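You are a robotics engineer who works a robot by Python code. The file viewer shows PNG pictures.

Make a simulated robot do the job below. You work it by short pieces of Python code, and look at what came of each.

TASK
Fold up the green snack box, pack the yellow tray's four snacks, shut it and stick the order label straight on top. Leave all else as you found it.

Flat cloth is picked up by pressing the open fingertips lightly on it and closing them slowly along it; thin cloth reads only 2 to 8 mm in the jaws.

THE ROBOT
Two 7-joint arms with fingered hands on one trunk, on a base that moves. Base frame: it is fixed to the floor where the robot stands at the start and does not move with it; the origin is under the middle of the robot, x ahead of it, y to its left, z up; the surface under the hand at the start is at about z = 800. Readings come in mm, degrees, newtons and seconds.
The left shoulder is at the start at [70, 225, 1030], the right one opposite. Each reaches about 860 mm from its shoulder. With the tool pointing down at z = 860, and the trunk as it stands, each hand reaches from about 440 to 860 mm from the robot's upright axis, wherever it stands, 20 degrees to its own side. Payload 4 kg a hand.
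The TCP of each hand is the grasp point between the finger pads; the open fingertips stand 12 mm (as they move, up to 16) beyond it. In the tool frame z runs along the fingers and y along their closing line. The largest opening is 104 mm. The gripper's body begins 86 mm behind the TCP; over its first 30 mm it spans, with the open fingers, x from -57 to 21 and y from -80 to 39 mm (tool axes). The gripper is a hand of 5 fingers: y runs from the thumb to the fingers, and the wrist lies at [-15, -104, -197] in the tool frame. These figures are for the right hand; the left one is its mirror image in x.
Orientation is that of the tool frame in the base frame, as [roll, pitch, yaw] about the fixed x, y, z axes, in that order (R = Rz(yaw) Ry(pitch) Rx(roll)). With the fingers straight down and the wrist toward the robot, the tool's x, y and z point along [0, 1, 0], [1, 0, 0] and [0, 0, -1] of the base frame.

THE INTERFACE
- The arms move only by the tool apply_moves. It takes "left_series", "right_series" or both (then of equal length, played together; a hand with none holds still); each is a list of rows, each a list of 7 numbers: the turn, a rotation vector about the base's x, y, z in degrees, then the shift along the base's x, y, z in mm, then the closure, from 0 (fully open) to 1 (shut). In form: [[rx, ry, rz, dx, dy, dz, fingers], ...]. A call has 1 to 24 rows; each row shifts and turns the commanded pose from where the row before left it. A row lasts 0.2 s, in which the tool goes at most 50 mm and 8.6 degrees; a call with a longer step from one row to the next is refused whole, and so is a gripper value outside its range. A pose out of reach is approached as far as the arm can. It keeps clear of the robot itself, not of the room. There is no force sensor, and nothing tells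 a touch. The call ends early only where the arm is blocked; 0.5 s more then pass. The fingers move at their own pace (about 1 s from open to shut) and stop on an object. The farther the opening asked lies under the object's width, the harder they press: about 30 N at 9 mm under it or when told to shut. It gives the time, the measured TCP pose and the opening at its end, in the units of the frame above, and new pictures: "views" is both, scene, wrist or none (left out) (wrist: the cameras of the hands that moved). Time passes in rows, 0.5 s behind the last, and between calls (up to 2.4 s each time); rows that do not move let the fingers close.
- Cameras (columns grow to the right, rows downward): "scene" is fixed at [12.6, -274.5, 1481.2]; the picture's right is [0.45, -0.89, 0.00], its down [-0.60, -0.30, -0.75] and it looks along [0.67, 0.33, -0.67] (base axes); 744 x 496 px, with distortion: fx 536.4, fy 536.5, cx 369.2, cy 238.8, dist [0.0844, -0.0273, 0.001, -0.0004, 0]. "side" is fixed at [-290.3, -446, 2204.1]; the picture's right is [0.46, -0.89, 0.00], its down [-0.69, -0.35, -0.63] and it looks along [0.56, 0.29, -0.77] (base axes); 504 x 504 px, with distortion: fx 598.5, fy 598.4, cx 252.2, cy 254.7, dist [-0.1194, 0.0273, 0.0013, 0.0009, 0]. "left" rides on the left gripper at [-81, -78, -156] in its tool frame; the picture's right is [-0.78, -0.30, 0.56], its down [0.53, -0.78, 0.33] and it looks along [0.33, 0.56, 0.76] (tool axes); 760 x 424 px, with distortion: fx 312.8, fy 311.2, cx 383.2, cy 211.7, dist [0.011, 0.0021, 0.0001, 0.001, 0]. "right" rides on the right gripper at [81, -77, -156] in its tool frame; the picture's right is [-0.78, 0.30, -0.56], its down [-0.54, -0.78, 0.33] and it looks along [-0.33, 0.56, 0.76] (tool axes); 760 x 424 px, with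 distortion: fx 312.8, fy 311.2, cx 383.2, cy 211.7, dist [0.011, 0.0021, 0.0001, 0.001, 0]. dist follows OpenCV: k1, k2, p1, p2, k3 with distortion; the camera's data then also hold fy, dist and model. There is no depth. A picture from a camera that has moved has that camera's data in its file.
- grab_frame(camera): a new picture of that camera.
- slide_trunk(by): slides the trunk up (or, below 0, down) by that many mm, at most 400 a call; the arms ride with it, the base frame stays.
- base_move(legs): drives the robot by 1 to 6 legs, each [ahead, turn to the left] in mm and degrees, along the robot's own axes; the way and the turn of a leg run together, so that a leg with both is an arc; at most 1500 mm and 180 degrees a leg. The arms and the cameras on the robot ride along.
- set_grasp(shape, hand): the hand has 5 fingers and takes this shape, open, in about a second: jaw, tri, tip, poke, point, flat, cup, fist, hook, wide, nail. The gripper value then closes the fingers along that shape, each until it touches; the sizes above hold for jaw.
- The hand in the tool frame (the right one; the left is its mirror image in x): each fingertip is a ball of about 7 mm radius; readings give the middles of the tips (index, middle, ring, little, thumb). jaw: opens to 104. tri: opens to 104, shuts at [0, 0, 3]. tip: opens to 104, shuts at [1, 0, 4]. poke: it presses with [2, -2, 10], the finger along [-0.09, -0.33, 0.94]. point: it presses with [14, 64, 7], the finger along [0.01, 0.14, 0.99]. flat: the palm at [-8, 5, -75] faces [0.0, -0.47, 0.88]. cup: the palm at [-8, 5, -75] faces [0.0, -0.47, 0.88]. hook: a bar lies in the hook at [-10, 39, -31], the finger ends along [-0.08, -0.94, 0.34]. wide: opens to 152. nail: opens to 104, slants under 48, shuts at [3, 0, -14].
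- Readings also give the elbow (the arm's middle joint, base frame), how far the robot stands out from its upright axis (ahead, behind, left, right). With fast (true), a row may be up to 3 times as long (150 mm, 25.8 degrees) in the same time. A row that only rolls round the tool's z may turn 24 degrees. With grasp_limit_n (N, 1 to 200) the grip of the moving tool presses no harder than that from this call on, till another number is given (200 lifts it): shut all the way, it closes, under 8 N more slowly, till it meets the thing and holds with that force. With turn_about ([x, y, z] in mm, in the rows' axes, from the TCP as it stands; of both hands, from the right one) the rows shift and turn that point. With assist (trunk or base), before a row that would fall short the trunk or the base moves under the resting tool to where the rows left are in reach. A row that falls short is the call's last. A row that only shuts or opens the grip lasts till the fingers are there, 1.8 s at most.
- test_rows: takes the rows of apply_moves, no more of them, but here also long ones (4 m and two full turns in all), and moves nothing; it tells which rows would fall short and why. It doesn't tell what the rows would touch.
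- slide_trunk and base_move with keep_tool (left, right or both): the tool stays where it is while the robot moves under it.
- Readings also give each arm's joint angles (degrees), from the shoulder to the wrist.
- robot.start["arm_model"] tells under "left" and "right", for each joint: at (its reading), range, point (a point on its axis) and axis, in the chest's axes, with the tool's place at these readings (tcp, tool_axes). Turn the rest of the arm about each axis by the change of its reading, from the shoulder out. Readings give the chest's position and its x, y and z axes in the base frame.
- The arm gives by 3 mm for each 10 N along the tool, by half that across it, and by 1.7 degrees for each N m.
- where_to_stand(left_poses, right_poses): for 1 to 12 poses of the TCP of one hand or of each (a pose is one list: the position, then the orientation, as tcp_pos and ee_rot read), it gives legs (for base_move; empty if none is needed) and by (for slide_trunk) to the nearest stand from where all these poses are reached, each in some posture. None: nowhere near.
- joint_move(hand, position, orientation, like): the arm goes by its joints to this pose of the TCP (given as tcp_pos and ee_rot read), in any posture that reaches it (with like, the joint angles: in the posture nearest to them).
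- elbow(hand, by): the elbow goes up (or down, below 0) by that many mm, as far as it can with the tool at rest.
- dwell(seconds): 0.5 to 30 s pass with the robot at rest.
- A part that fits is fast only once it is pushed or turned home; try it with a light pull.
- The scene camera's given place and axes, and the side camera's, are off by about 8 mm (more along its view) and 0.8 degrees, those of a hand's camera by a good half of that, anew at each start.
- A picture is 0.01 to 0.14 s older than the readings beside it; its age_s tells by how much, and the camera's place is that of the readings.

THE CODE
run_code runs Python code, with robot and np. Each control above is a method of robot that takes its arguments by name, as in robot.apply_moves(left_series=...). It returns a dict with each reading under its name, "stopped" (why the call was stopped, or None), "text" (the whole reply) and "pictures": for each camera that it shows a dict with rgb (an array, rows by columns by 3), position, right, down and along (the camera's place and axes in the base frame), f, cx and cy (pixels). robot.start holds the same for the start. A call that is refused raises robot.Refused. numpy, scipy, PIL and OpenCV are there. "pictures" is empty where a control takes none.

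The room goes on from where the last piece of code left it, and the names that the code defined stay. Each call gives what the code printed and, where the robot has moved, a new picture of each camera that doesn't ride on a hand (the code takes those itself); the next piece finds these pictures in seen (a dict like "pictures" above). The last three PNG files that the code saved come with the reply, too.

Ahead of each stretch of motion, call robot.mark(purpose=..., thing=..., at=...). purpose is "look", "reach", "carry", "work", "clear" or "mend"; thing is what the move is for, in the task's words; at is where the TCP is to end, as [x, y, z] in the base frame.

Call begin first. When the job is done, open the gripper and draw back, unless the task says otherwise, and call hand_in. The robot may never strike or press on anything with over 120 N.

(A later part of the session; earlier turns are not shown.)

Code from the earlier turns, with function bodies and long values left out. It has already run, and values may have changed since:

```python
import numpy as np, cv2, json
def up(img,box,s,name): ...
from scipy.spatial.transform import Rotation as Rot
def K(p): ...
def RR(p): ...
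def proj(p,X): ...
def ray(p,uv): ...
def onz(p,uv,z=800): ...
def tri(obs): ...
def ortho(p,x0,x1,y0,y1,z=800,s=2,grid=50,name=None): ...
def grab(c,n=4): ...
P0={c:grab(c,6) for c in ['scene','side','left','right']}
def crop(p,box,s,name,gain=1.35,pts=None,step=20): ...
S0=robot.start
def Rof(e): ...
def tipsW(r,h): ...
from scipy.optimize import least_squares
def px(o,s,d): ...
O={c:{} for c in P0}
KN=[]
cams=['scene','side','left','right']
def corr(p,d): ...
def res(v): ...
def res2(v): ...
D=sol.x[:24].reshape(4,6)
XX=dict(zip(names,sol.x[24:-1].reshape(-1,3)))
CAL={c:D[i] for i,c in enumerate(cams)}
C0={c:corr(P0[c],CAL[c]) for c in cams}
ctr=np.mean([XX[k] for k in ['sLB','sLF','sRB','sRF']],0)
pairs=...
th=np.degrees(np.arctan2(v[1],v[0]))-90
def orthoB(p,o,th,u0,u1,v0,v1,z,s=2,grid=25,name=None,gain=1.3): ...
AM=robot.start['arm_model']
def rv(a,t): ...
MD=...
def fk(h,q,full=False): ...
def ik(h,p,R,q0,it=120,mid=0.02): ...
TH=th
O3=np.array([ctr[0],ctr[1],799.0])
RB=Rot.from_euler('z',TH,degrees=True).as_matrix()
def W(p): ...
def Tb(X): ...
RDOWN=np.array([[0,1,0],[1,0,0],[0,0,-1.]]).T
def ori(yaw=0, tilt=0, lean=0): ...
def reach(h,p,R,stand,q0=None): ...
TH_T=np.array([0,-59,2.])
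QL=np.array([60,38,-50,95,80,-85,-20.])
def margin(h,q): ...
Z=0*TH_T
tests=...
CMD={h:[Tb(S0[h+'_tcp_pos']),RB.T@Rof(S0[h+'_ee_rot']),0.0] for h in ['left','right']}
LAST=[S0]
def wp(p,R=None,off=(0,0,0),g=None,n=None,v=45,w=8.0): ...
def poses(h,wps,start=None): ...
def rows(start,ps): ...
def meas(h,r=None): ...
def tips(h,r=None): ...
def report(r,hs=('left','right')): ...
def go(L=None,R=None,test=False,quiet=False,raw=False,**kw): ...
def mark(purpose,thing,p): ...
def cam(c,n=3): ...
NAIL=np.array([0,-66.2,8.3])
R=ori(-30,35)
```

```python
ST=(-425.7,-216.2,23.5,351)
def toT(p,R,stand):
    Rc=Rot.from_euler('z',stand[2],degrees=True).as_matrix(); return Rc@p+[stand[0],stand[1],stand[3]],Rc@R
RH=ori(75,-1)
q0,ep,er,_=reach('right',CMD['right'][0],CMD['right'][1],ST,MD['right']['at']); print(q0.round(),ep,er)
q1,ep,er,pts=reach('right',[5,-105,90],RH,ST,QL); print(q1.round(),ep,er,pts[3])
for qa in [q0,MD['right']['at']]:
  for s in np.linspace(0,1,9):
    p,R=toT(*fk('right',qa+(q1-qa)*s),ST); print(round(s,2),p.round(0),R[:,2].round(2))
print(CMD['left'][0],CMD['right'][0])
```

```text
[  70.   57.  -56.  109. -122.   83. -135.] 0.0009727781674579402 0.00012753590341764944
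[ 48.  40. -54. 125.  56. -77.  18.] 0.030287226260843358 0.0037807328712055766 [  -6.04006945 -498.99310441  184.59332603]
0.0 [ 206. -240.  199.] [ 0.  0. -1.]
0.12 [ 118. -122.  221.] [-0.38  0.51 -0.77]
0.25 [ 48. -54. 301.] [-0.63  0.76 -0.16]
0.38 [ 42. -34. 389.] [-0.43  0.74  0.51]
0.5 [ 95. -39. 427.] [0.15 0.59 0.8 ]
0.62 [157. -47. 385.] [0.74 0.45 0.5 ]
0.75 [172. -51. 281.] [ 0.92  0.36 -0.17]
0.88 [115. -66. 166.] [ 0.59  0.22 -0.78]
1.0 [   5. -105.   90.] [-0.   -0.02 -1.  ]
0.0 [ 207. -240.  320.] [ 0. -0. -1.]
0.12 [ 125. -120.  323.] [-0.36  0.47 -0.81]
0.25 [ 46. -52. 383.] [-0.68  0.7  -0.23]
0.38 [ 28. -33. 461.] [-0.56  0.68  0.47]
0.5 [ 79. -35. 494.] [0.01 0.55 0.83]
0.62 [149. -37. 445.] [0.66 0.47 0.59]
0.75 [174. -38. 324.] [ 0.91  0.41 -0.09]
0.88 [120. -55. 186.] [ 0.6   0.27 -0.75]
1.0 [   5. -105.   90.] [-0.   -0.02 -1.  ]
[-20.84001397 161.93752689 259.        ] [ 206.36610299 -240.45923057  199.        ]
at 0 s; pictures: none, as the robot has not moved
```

```python
RH=ori(60,-1); RF=ori(-30,35)
mark('reach','green snack box',[-175,55,30])
r=robot.slide_trunk(by=120,keep_tool='both'); report(r)
for h in ['left','right']: print(h,meas(h)[0]-CMD[h][0])
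Lw=[wp([-150,70,90],ori(-27,28),NAIL,n=7),wp([-168,55,30],RF,NAIL,n=2),wp([-168,55,12],RF,NAIL,n=1)]
Rw=[wp([20,-120,70],RH,n=7),wp([0,-105,36],RH,n=2),wp([0,-105,24],RH,n=1)]
go(Lw,Rw,test=True);
```

```text
t2.4 left tcp [-20.1 163.1 256.9] err [ 0.8  1.2 -2.1] rot [-0.   0.   0.1] w 103.5 q [73, 44, -48, 118, 57, -105, 56] elb [-318.  312.  291.] chest 1148.4
    tips [[35.9, 180.7, 254.2], [29.8, 196.5, 253.0], [-73.3, 140.4, 255.1]] tool [[-6.3, 58.3, 2.6], [10.6, 59.0, 3.8], [0.4, -57.9, 1.9]]
t2.4 right tcp [ 206.1 -240.6  198.6] err [-0.3 -0.1 -0.4] rot [0. 0. 0.] w 103.5 q [71, 57, -57, 109, -121, 83, -135] elb [   4. -569.  295.] chest 1148.4
    tips [[256.6, -211.8, 195.5], [264.2, -227.4, 194.0], [152.1, -264.1, 197.0]] tool [[6.2, 57.8, 3.1], [-11.2, 58.5, 4.6], [0.0, -58.9, 1.6]]
left [ 0.78198355  1.21181753 -2.1       ]
right [-0.27516841 -0.11950878 -0.4       ]
10 rows; every row is in reach
left fingertips at the last pose, as now bent (base frame): [[399.0, 64.0, 886.0], [413.0, 73.0, 886.0], [426.0, 84.0, 890.0], [430.0, 104.0, 904.0], [346.0, 145.0, 820.0]]
right fingertips at the last pose, as now bent (base frame): [[478.0, -28.0, 820.0], [489.0, -41.0, 819.0], [499.0, -55.0, 823.0], [507.0, -68.0, 842.0], [387.0, -102.0, 823.0]]
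at 2 s; pictures: scene, side
```

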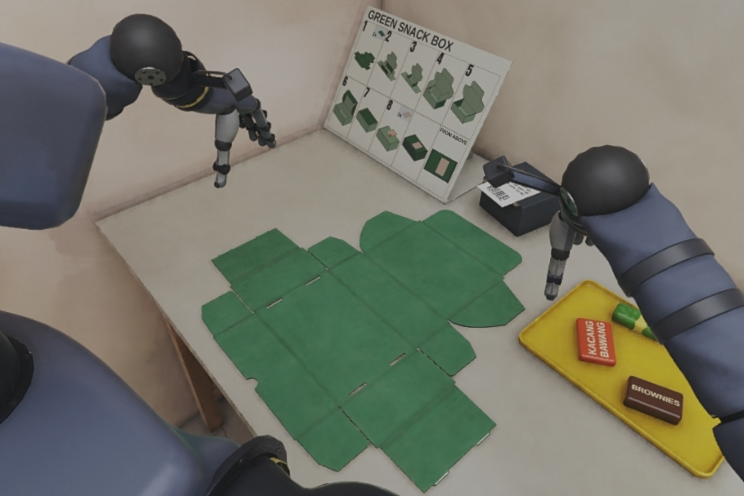

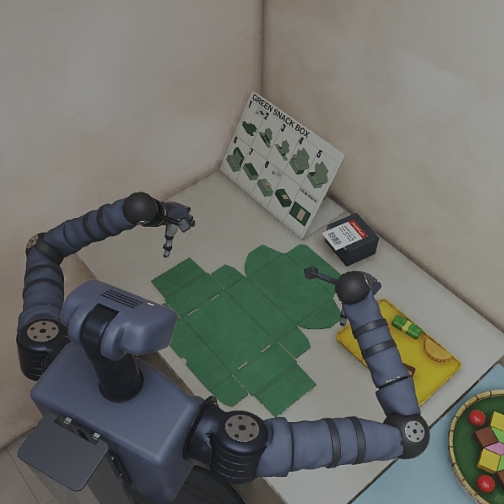

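```python
S1={c:cam(c,8) for c in cams}
for h in ['left','right']: CMD[h][0],CMD[h][1]=meas(h)
mark('reach','green snack box',poses('left',Lw)[-1][0])
r=go(Lw,Rw)
S2={c:cam(c,4) for c in cams}; r2=r
def tipmarks(p,hs=('left','right')): return proj(p,np.vstack([tipsW(LAST[0],h) for h in hs]))
crop(S2['left'],(0,0,760,424),2,'a.png',pts=proj(S2['left'],W([[-155,114.5,1.5],[-155,11,1.5],[-155,-11,1.5],[-41,112,1.5],[41,112,1.5],[-77,114.5,1.5],[-137,188,1.5],[-78,198,1.5]])),step=40)
crop(S2['right'],(0,0,760,424),2,'b.png',pts=proj(S2['right'],W([[-155,114.5,1.5],[-155,11,1.5],[-155,-11,1.5],[-41,112,1.5],[41,112,1.5],[-41,-112,1.5],[41,-112,1.5],[-77,-114.5,1.5],[-137,-188,1.5],[-78,-198,1.5]])),step=40);
```

```text
t4.8 left tcp [-126.5   29.9   58.5] err [-1.3 -0.3  1.7] rot [ 0.1 -0.3 -0. ] w 103.5 q [6, 70, -45, 136, 16, -10, 32] elb [-549.  306.  220.] chest 1148.2
    tips [[-87.2, -0.2, 90.0], [-77.6, 13.8, 89.4], [-166.2, 53.5, 23.6]] tool [[-6.3, 58.3, 2.6], [10.6, 59.0, 3.8], [0.4, -57.9, 1.9]]
t4.8 right tcp [  -0.9 -103.6   23.4] err [-0.9  1.4 -0.6] rot [-0.2 -0.1 -0. ] w 103.8 q [52, 43, -74, 126, -142, 70, -137] elb [   2. -506.  198.] chest 1148.2
    tips [[22.6, -50.5, 19.2], [38.0, -58.7, 17.7], [-30.4, -154.6, 22.9]] tool [[6.2, 57.8, 3.1], [-11.2, 58.5, 4.6], [0.0, -58.9, 1.6]]
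at 5 s; pictures: scene, side, a.png, b.png
```

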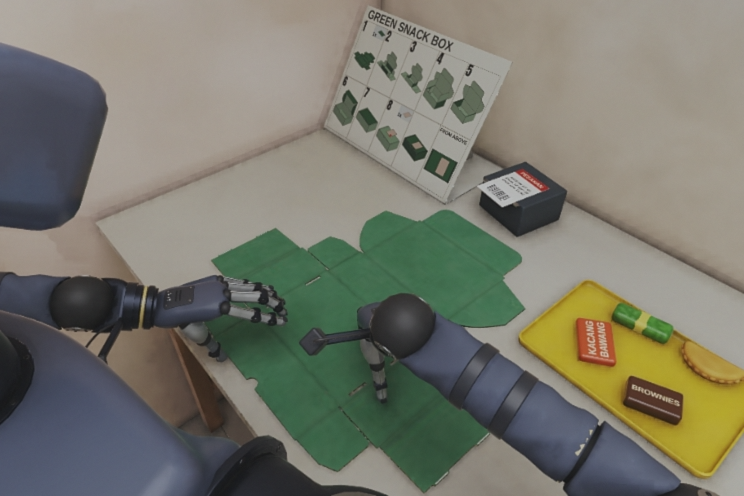

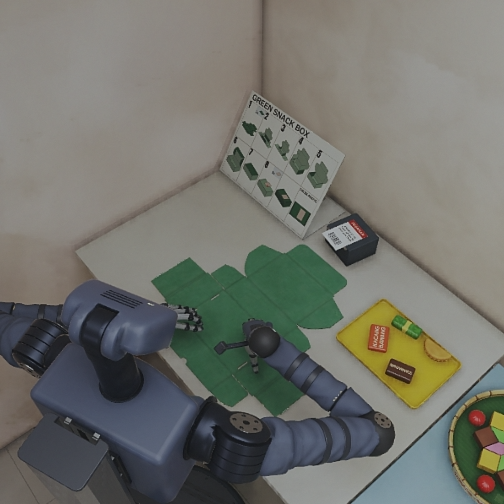

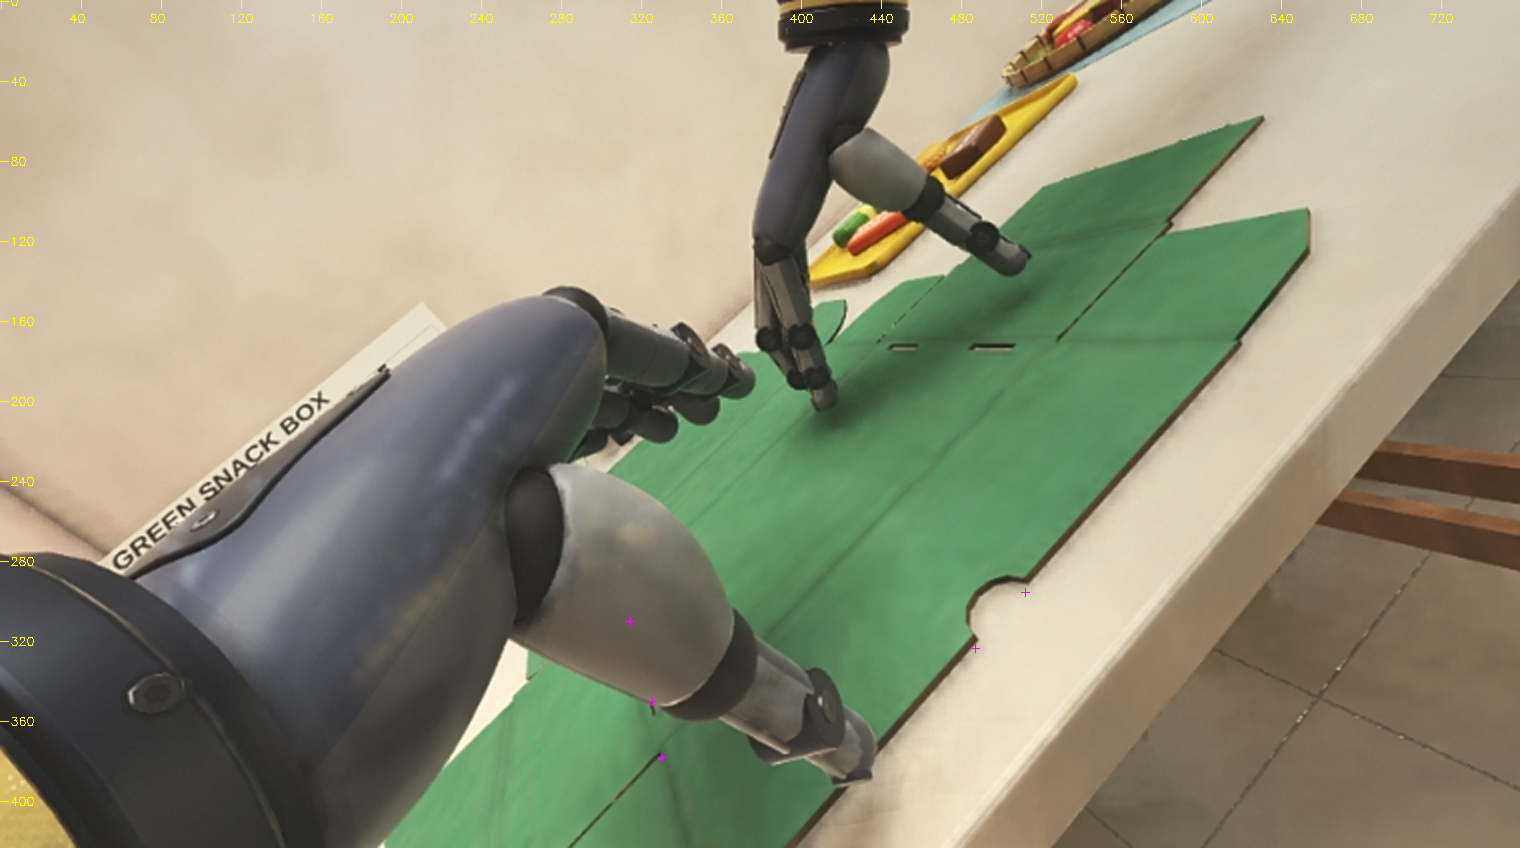

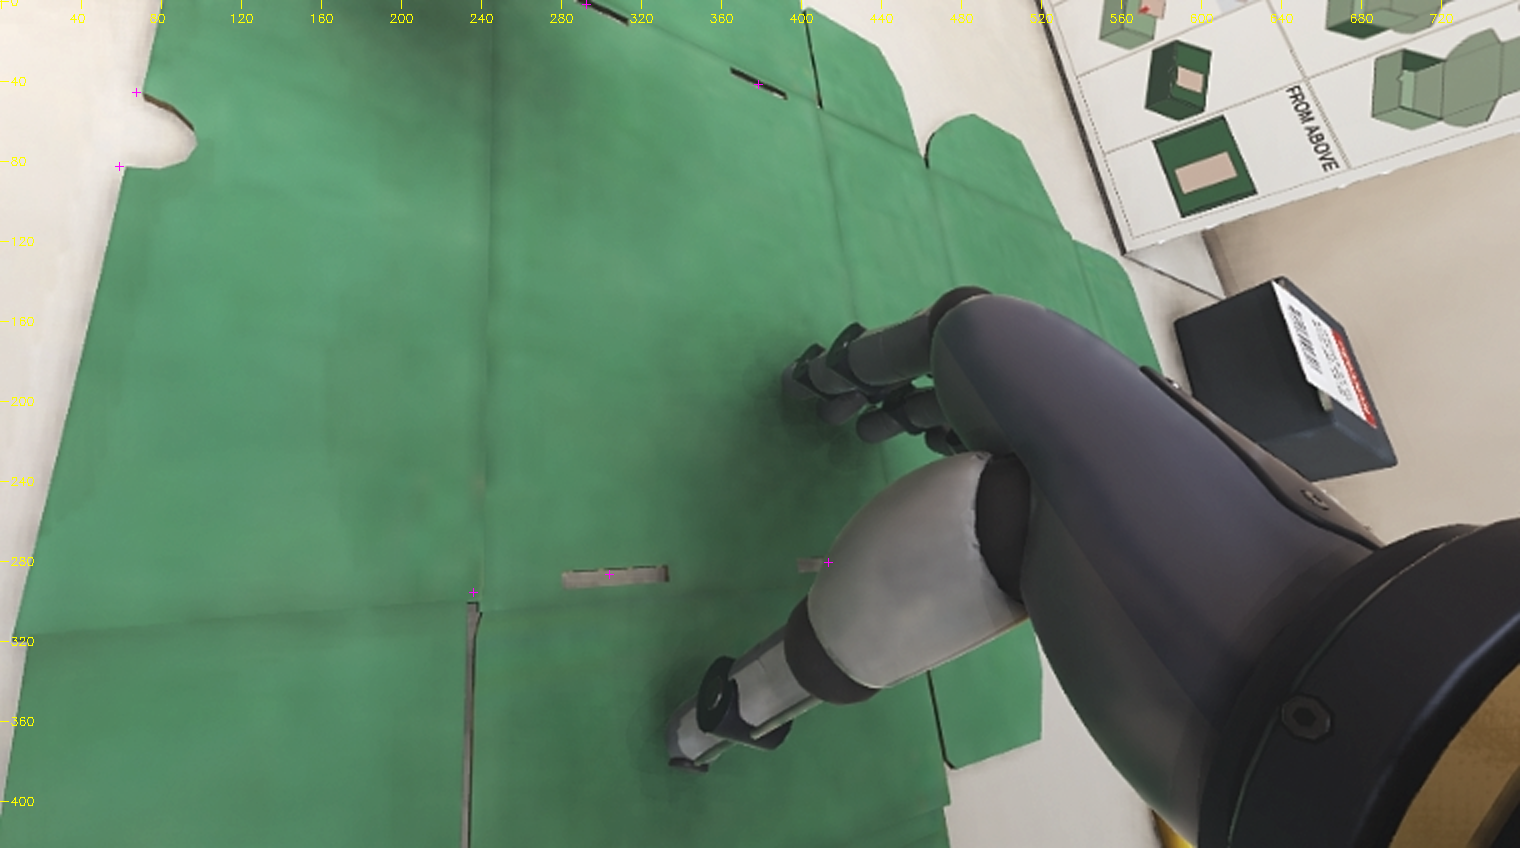

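```python
def uncorr(p,d):
    R1=RR(p); R0=Rot.from_rotvec(d[3:],degrees=True).as_matrix().T@R1
    q=dict(p); q['position']=p['position']-d[:3]@R0; q['right'],q['down'],q['along']=R0; return q
FR=[(c,P0[c],O[c]) for c in cams]
FR.append(('left',uncorr(S2['left'],CAL['left']),px((0,0),2,dict(sRB=(903,347),sRF=(992,347),RIn=(1262,116),ROn=(1172,222),FRt=(1309,209),FRc=(1309,251),nR=(1027,577),nL=(975,635),RIf=(1044,187),WRt=(844,300)))))
FR.append(('right',uncorr(S2['right'],CAL['right']),px((0,0),2,dict(sLB=(758,83),sLF=(603,11),sRF=(616,577),nL=(143,93),nR=(124,167),WLr=(927,166),WL2=(975,114),WLt=(1021,138),LidL=(1071,234),BRt=(1041,740),ROf=(950,804),labNL=(1274,284),labNR=(1320,390),labFR=(1375,430),prNL=(1175,325),card=(1127,253)))))
O['scene'].update(px((190,195),6,dict(nL=(340,1106),nR=(387,1166))))
XX['nL']=W([-154,11,1.5]); XX['nR']=W([-154,-11,1.5])
names=sorted(XX); flat=[k for k in names if not k.startswith(('lab','pr','card'))]
nf=len(FR)
def res3(v):
    D=v[:24].reshape(4,6); E=v[24:24+6*nf].reshape(nf,6); X=v[24+6*nf:-1].reshape(-1,3); zt=v[-1]; r=[]
    Cs={}
    for j,(c,p,o) in enumerate(FR):
        i=cams.index(c); C=corr(p,D[i]+E[j]); ks=[k for k in names if k in o]
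        if j<4: Cs[c]=C
        r+=list(((proj(C,X[[names.index(k) for k in ks]])-np.array([o[k] for k in ks]))/(0.35 if j<4 else 0.6)).ravel())
        r+=list(E[j,:3]/0.4)+list(E[j,3:]/0.08)
    for i in range(4):
        sp,sr=(7,0.6) if i<2 else (3,0.35); r+=list(D[i,:3]/sp)+list(D[i,3:]/sr)
    for c,Xk,uv in KN: r+=list((proj(Cs[c],Xk)-uv)/(0.8 if c in('scene','side') else 1.5))
    r+=[(X[names.index(k),2]-zt-1.3)/0.5 for k in flat]
    for k in ['prNR','prNL','card']: r.append((X[names.index(k),2]-zt-1)/1.5)
    return np.array(r)
sol=least_squares(res3,np.r_[D.ravel(),np.zeros(6*nf),np.array([XX[k] for k in names]).ravel(),799],loss='soft_l1')
Dn=sol.x[:24].reshape(4,6); Xn=dict(zip(names,sol.x[24+6*nf:-1].reshape(-1,3))); print(Dn.round(2),sol.x[-1],np.sqrt(np.mean(sol.fun**2)))
cov=np.linalg.inv(sol.jac.T@sol.jac); print('sd zt',np.sqrt(cov[-1,-1]))
np.set_printoptions(suppress=True)
for k in names: print(k,Tb(Xn[k]).round(1))
```

```text
[[ -3.11  -2.43 -17.87  -0.27  -0.07  -0.62]
 [  0.43   0.22   1.56  -0.41   0.05  -0.54]
 [ -0.11   1.12   3.41   0.4   -0.25   0.15]
 [ -1.68   5.91  -0.62  -0.62  -0.21   0.19]] 801.4235817789247 1.363419553627906
sd zt 0.8244196318385093
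BLc [148.4 161.5   3.5]
BLt [136.  186.5   3.7]
BRc [ 148.7 -163.2    3.8]
BRt [ 136.  -188.5    3.9]
FLt [-138.1  185.5    3.8]
FRc [-149.2 -165.4    2.7]
FRt [-137.  -189.5    3.8]
LIf [ 69.3 278.1   3.7]
LIn [-72.1 277.9   3.7]
LOf [ 76.6 195.7   3.6]
LOn [-79.2 195.1   3.5]
LidL [304.1 107.2   3.2]
LidR [ 303.2 -108.6    3.8]
RIf [  70.8 -280.4    3.7]
RIn [ -70.6 -281.     3.8]
ROf [  77.4 -198.6    3.9]
ROn [ -78.2 -199.2    3.8]
WL2 [219.4 175.    3.8]
WLr [154.8 105.9   3.8]
WLt [272.6 175.8   3.8]
WR2 [ 219.5 -177.3    3.6]
WRr [ 155.9 -109.5    3.8]
WRt [ 272.1 -176.8    3.7]
card [380.8 109.7   3.8]
labFL [508.1  26.2  77.5]
labFR [495.2 -47.3  74.7]
labNL [396.3  48.   76. ]
labNR [374.6 -30.5  81.4]
nL [-155.1    8.9    3.6]
nR [-155.3  -13.7    4. ]
prNL [433.6  62.7   2.8]
prNR [410.1 -53.1   3.3]
sLB [ 39.3 110.3   3.9]
sLF [-41.5 109.7   3.5]
sRB [  40.  -113.1    3.8]
sRF [ -41.  -113.6    4. ]
at 5 s; pictures: none, as the robot has not moved
```

```python
def resid(v):
    D=v[:24].reshape(4,6); E=v[24:24+6*nf].reshape(nf,6); X=v[24+6*nf:-1].reshape(-1,3); out=[]
    for j,(c,p,o) in enumerate(FR):
        C=corr(p,D[cams.index(c)]+E[j])
        for k in o:
            if k in names: out.append((np.linalg.norm(proj(C,X[names.index(k)])-o[k]),j,k))
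    return sorted(out,reverse=True)
rs=resid(sol.x); print([(round(a,1),j,k) for a,j,k in rs[:12]])
for a,j,k in rs:
    if a>1.8: FR[j][2].pop(k)
sol=least_squares(res3,sol.x,loss='soft_l1')
Dn=sol.x[:24].reshape(4,6); Xn=dict(zip(names,sol.x[24+6*nf:-1].reshape(-1,3))); print(Dn.round(2),sol.x[-1],np.sqrt(np.mean(sol.fun**2)))
print(sol.x[24:24+6*nf].reshape(nf,6).round(2))
ctr=np.mean([Xn[k] for k in ['sLB','sLF','sRB','sRF']],0)
v=sum(Xn[a]-Xn[b] for a,b in pairs); th2=np.degrees(np.arctan2(v[1],v[0]))-90; print(ctr,th2)
R2=Rot.from_euler('z',th2,degrees=True).as_matrix()
for k in names: print(k,((Xn[k]-ctr)@R2).round(1),end='; ')
```

```text
[(np.float64(11.2), 4, 'WRt'), (np.float64(6.6), 5, 'sLF'), (np.float64(3.2), 5, 'labNR'), (np.float64(1.7), 5, 'prNL'), (np.float64(1.6), 1, 'FRc'), (np.float64(1.5), 5, 'WLr'), (np.float64(1.2), 5, 'card'), (np.float64(1.1), 5, 'sLB'), (np.float64(1.1), 5, 'WLt'), (np.float64(0.9), 1, 'labNR'), (np.float64(0.9), 5, 'labNL'), (np.float64(0.8), 5, 'BRt')]
[[ -2.52  -2.43 -17.82  -0.27  -0.03  -0.65]
 [ -0.23  -0.49   0.59  -0.39   0.03  -0.52]
 [ -0.38   1.5    3.74   0.33  -0.3    0.13]
 [ -1.63   5.96  -0.42  -0.6   -0.21   0.17]] 801.3711590936517 0.6784739707809898
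[[-0.01 -0.01 -0.02 -0.   -0.   -0.01]
 [-0.   -0.    0.   -0.01  0.   -0.01]
 [ 0.12 -0.09  0.08 -0.02 -0.02  0.02]
 [ 0.1  -0.04  0.21 -0.01  0.01 -0.02]
 [-0.13  0.11 -0.04  0.03  0.01 -0.01]
 [-0.13  0.09 -0.22 -0.01 -0.02  0.03]]
[475.09740955  27.64792244 802.79790732] -23.37515136231538
BLc [149.6 162.9  -0.3]; BLt [137.2 187.9  -0.1]; BRc [ 149.4 -161.9   -0. ]; BRt [ 136.6 -187.2    0. ]; FLt [-136.8  187.6   -0.1]; FRc [-148.5 -163.5   -1.3]; FRt [-136.4 -187.7   -0.1]; LIf [ 70.8 279.6  -0.1]; LIn [-70.7 279.8  -0.1]; LOf [ 77.9 197.3  -0.2]; LOn [-77.9 197.   -0.4]; LidL [305.1 108.1  -0.7]; LidR [ 303.8 -107.6   -0. ]; RIf [  71.1 -279.    -0. ]; RIn [ -70.2 -279.4   -0.1]; ROf [  78.  -197.2    0.1]; ROn [ -77.6 -197.5   -0.1]; WL2 [220.7 176.2  -0.1]; WLr [155.9 107.3  -0. ]; WLt [273.8 176.9  -0. ]; WR2 [ 220.1 -176.    -0.3]; WRr [ 156.6 -108.1   -0.1]; WRt [ 272.8 -175.4   -0.2]; card [381.7 110.5   0. ]; labFL [510.1  27.5  72.8]; labFR [496.  -46.7  70.8]; labNL [397.2  48.9  72.1]; labNR [385.  -23.5  68.1]; nL [-153.9   10.9   -0.3]; nR [-154.1  -11.8    0. ]; prNL [434.4  63.3  -0.9]; prNR [410.9 -52.2  -0.6]; sLB [ 40.5 111.9  -0. ]; sLF [-41.  111.7  -0.1]; sRB [  40.7 -111.6   -0. ]; sRF [ -40.2 -112.     0.2];
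at 5 s; pictures: none, as the robot has not moved
```

```python
cw={h:(W(CMD[h][0]),RB@CMD[h][1]) for h in CMD}
TH=th2; O3=np.array([ctr[0],ctr[1],801.0]); RB=Rot.from_euler('z',TH,degrees=True).as_matrix()
for h in CMD: CMD[h][0]=Tb(cw[h][0]); CMD[h][1]=RB.T@cw[h][1]
for S in (S1,S2):
    for i,c in enumerate(cams): S[c]=corr(uncorr(S[c],CAL[c]),Dn[i])
CAL={c:Dn[i] for i,c in enumerate(cams)}; XX=Xn
def pt(h,off,r=None):
    p,R=meas(h,r); return p+R@np.array(off,float)
print(pt('left',NAIL))
RH=ori(60,1.5)
mark('reach','green snack box',[0,-105,8])
r=go(L=[wp([-162,52,3],RF,NAIL,n=1),wp([-160,51,-2],RF,NAIL,n=2)],R=[wp([0,-105,13],RH,n=1),wp([0,-105,8],RH,n=2)])
print('nail',pt('left',NAIL).round(1))
def look(cs,box=None,s=2,pts=None,gain=1.35):
    out={}
    for i,c in enumerate(cs):
        p=cam(c); out[c]=p; H,Wd=p['rgb'].shape[:2]
        b=(box or {}).get(c,(0,0,Wd,H)); sc=s if not (box and c in box) else max(1,int(min(1400/(b[2]-b[0]),1000/(b[3]-b[1]))))
        crop(p,b,sc,f'v{i}.png',gain=gain if c in('scene','side') else 1.15,pts=None if pts is None else proj(p,W(pts)),step=40 if sc<4 else 20)
    return out
V=look(['left','right','scene'],{'left':(360,290,540,424),'scene':(160,270,340,420)})
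```

```text
[-168.07280869   56.65070651   11.55815182]
t5.7 left tcp [-119.2   25.5   45.2] err [-2.  -0.8  2.4] rot [-0.1 -0.1 -0.2] w 103.5 q [7, 66, -48, 134, 16, -11, 31] elb [-538.  303.  207.] chest 1148.2
    tips [[-79.8, -4.7, 76.6], [-70.2, 9.2, 76.0], [-159.0, 49.1, 10.4]] tool [[-6.3, 58.3, 2.6], [10.6, 59.0, 3.8], [0.4, -57.9, 1.9]]
t5.7 right tcp [   0.3 -104.3   11.3] err [0.3 0.7 3.3] rot [-0.1 -0.3 -0. ] w 103.8 q [49, 44, -74, 126, -147, 66, -136] elb [ -10. -514.  189.] chest 1148.2
    tips [[23.9, -51.1, 9.8], [39.3, -59.2, 8.4], [-30.2, -156.2, 7.7]] tool [[6.2, 57.8, 3.1], [-11.2, 58.5, 4.6], [0.5, -60.3, 1.9]]
nail [-161.9   50.3    0.3]
at 6 s; pictures: scene, side, v0.png, v1.png, v2.png
```

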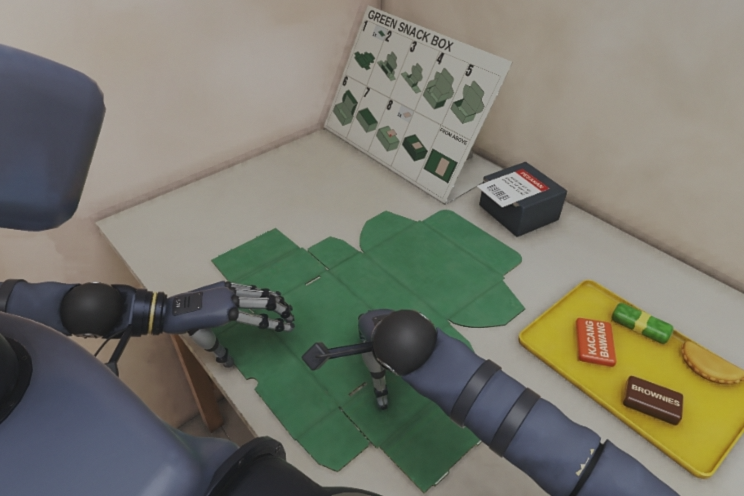

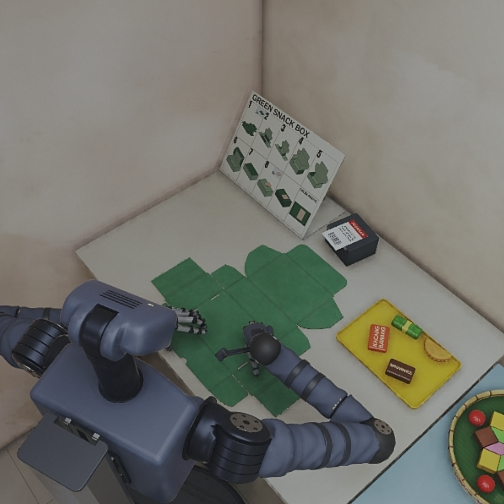

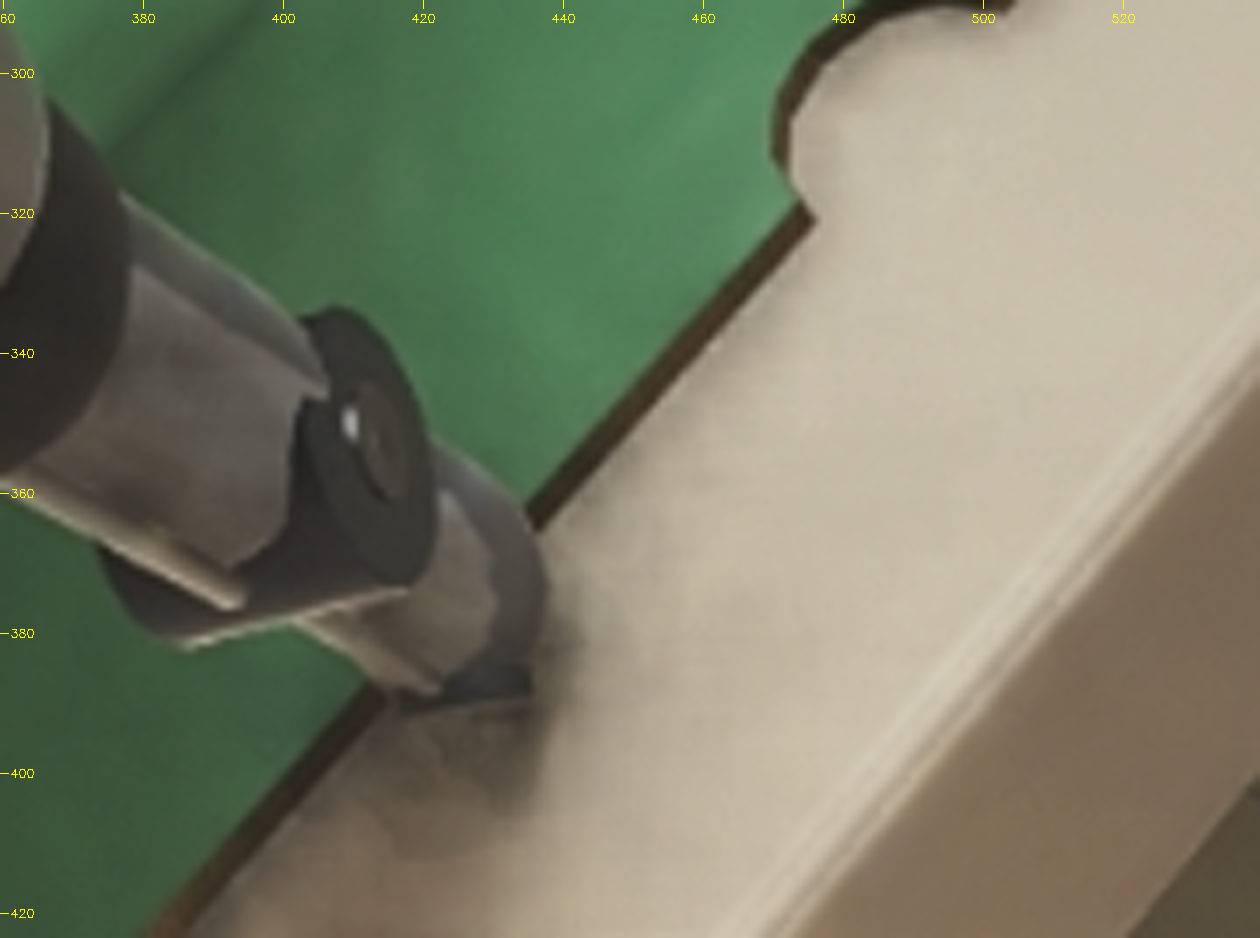

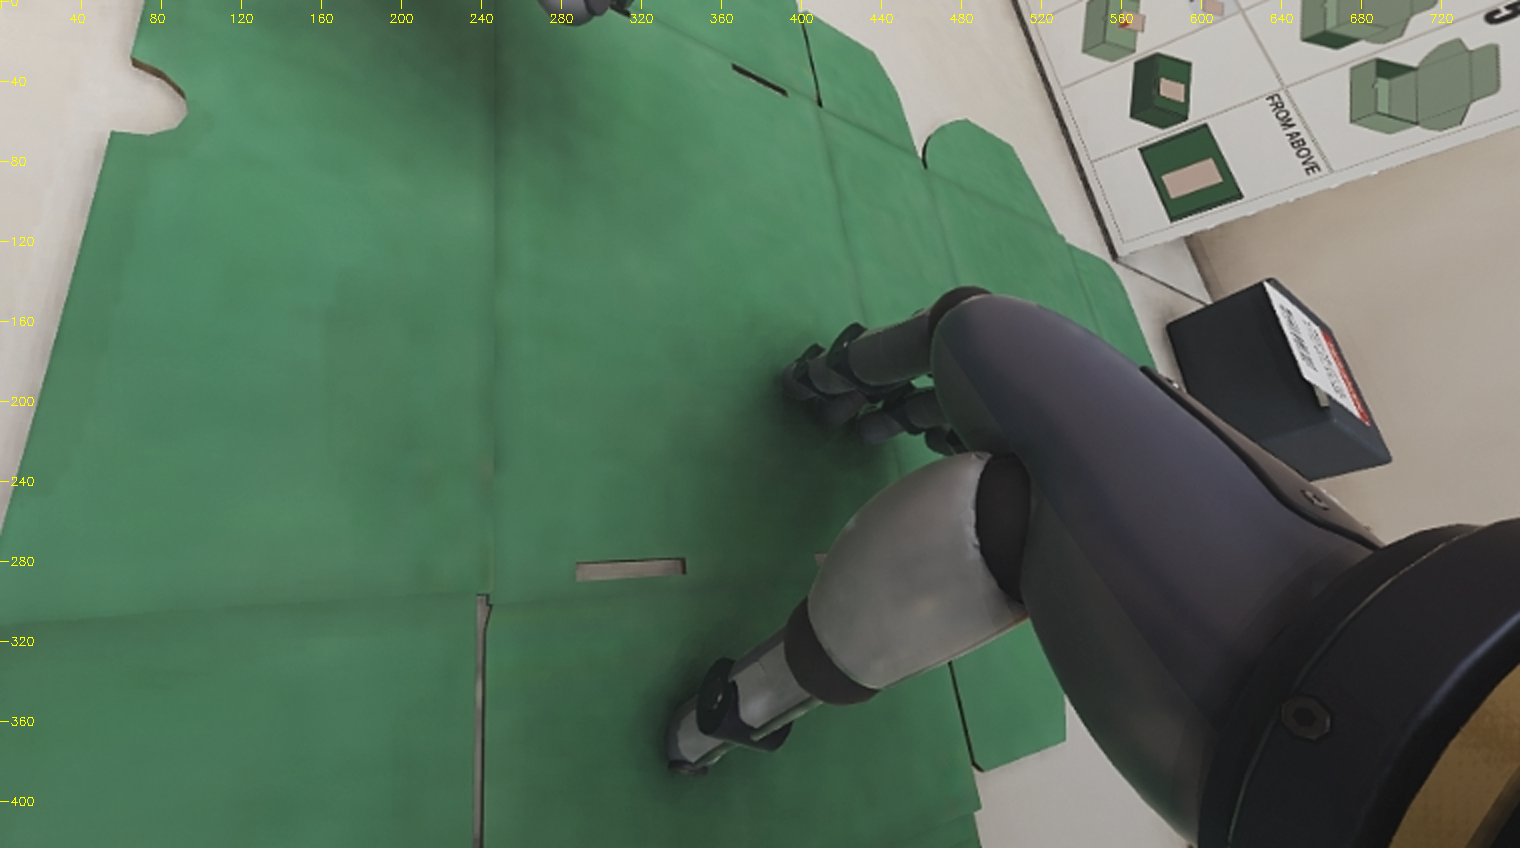

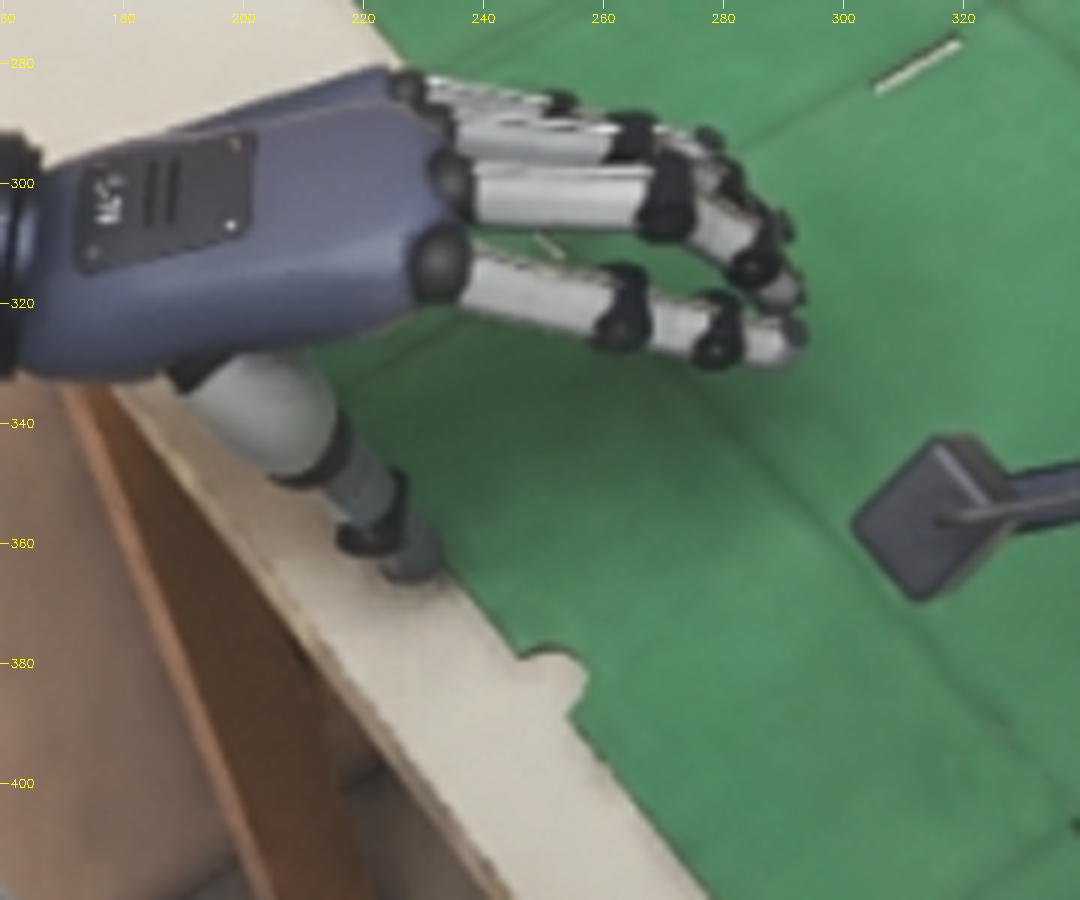

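```python
mark('work','green snack box front wall',[-105,20,62])
r=go(L=[wp([-150,47,-2],RF,NAIL,n=3)])
print('nail',pt('left',NAIL).round(1))
pA=cam('left'); crop(pA,(360,290,540,424),7,'a.png',gain=1.15);
def arcF(phi,rad,v): # front wall: hinge at u=-77
    a=np.radians(phi); return np.array([-77-rad*np.cos(a),v,rad*np.sin(a)])
r=go(L=[wp(arcF(a,73,47)+[0,0,-1.5],RF,NAIL,n=1) for a in (3,7,12)])
print('nail',pt('left',NAIL).round(1))
V=look(['left'],{'left':(340,200,640,424)})
```

```text
t6.7 left tcp [-109.9   21.    45. ] err [-2.8 -1.3  2.2] rot [0.2 0.2 0.1] w 103.8 q [11, 65, -50, 134, 17, -13, 30] elb [-527.  306.  199.] chest 1148.2
    tips [[-70.3, -9.2, 76.0], [-60.8, 4.8, 75.5], [-154.4, 46.5, 8.6]] tool [[-6.3, 58.3, 2.6], [10.6, 59.0, 3.8], [-0.1, -62.9, 0.7]]
nail [-153.    45.8    0.5]
t7.8 left tcp [-106.6   20.9   61.2] err [-1.1 -1.4  2.8] rot [-0.1 -0.1 -0. ] w 97.2 q [13, 66, -50, 135, 19, -15, 30] elb [-524.  309.  207.] chest 1148.1
    tips [[-67.2, -9.2, 92.6], [-57.6, 4.8, 92.0], [-148.7, 43.8, 26.3]] tool [[-6.3, 58.3, 2.6], [10.6, 59.0, 3.8], [-1.2, -59.2, 1.0]]
nail [-149.4   45.6   16.3]
at 9 s; pictures: scene, side, a.png, v0.png
```

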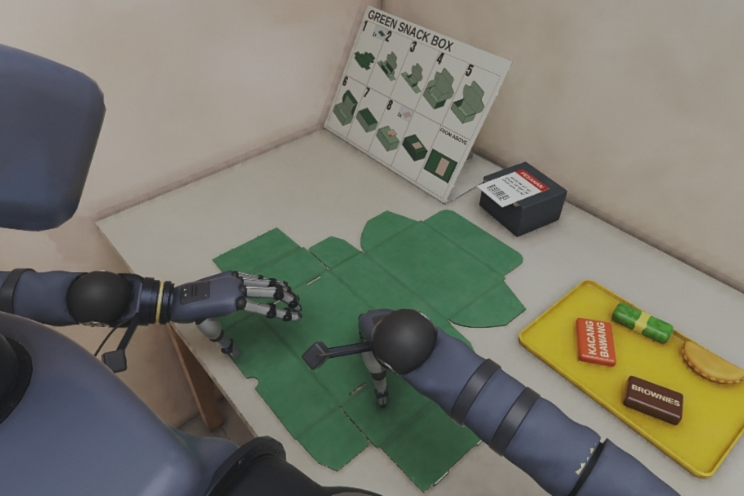

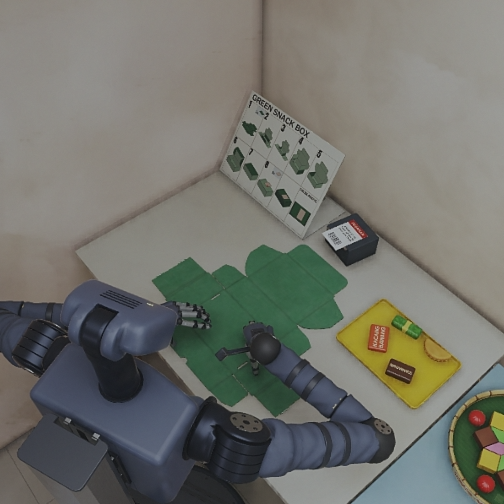

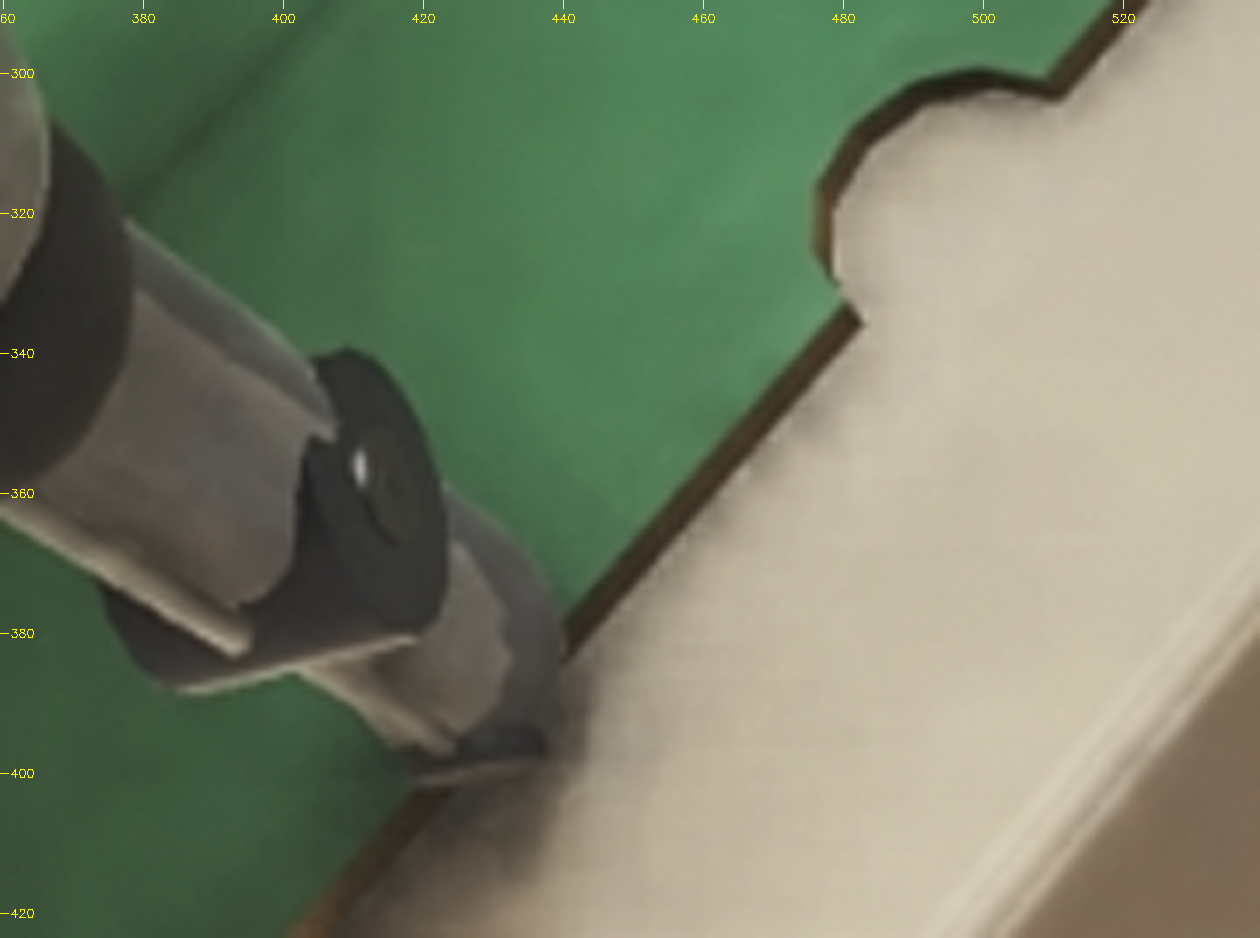

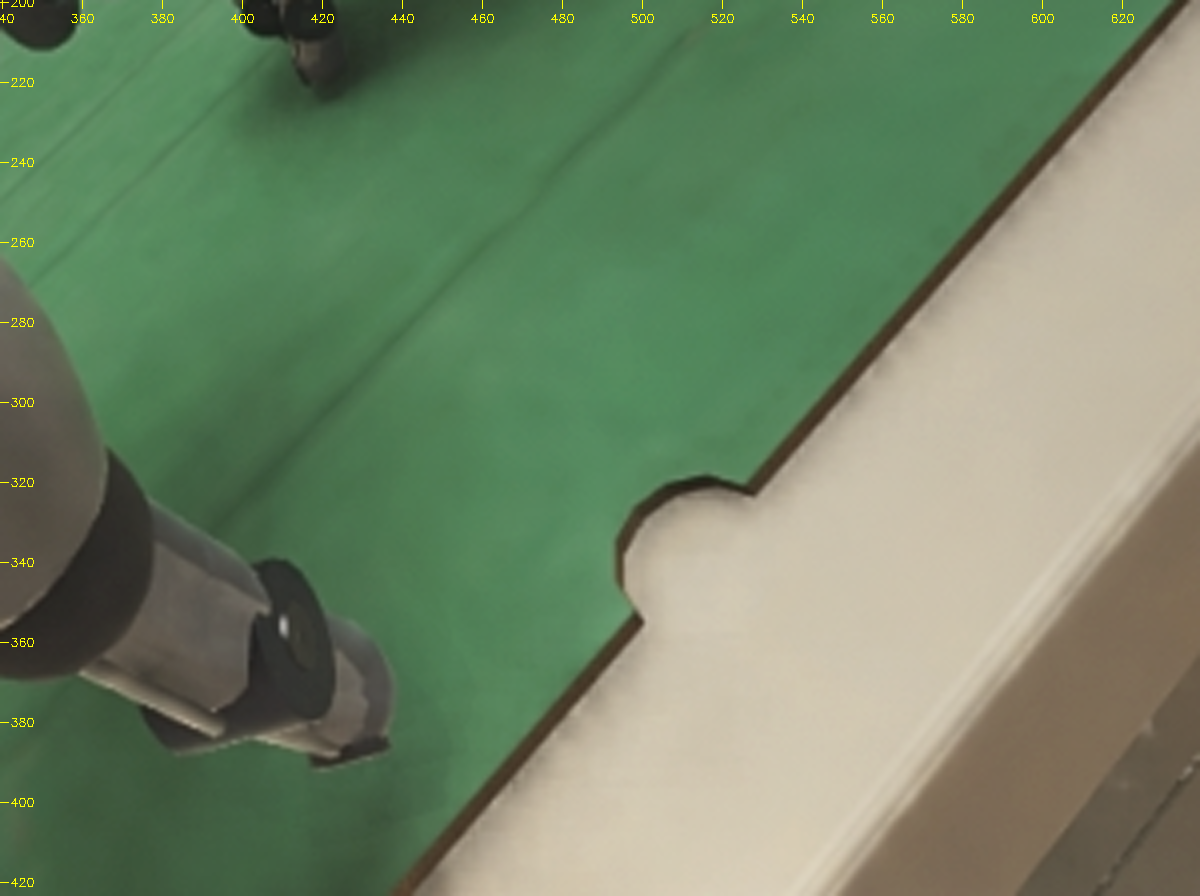

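```python
mark('mend','green snack box front wall',[-150,40,35])
r=robot.set_grasp(shape='nail',hand='left'); report(r,['left'])
RF2=ori(-25,14)
r=go(L=[wp([-143,40,36],RF2,g=0.57,n=4)])
print(r['left_fingertips'])
V=look(['left','scene','right'],{'left':(260,150,540,424),'scene':(160,250,340,420)})
```

```text
t10.8 left tcp [-106.9   21.    61.1] err [-1.3 -1.3  2.7] rot [ 0.  -0.1  0.1] w 89.6 q [13, 66, -50, 135, 19, -14, 30] elb [-524.  309.  207.] chest 1148.1
    tips [[-64.9, -3.6, 93.0], [-126.8, 42.7, 93.9], [-148.9, 43.9, 26.2]] tool [[-0.3, 58.2, 1.9], [9.0, -4.1, -43.0], [-1.2, -59.2, 1.0]]
t13.0 left tcp [-143.5   39.7   37.4] err [-0.5 -0.3  1.4] rot [-0.3 -0.1 -0.1] w 44.6 q [23, 67, -56, 142, 31, -41, 29] elb [-506.  322.  219.] chest 1148.1
    tips [[-120.4, 28.2, 58.7], [-154.5, 54.3, 82.1], [-173.4, 52.2, 45.1]] tool [[-0.7, 30.2, -14.3], [8.4, -4.7, -47.3], [-1.4, -29.5, -15.4]]
[[-0.7, 30.2, -14.3], [8.4, -4.7, -47.3], [25.0, -7.1, -55.5], [36.5, -7.6, -62.6], [-1.4, -29.5, -15.4]]
at 18 s; pictures: scene, side, v0.png, v1.png, v2.png
```

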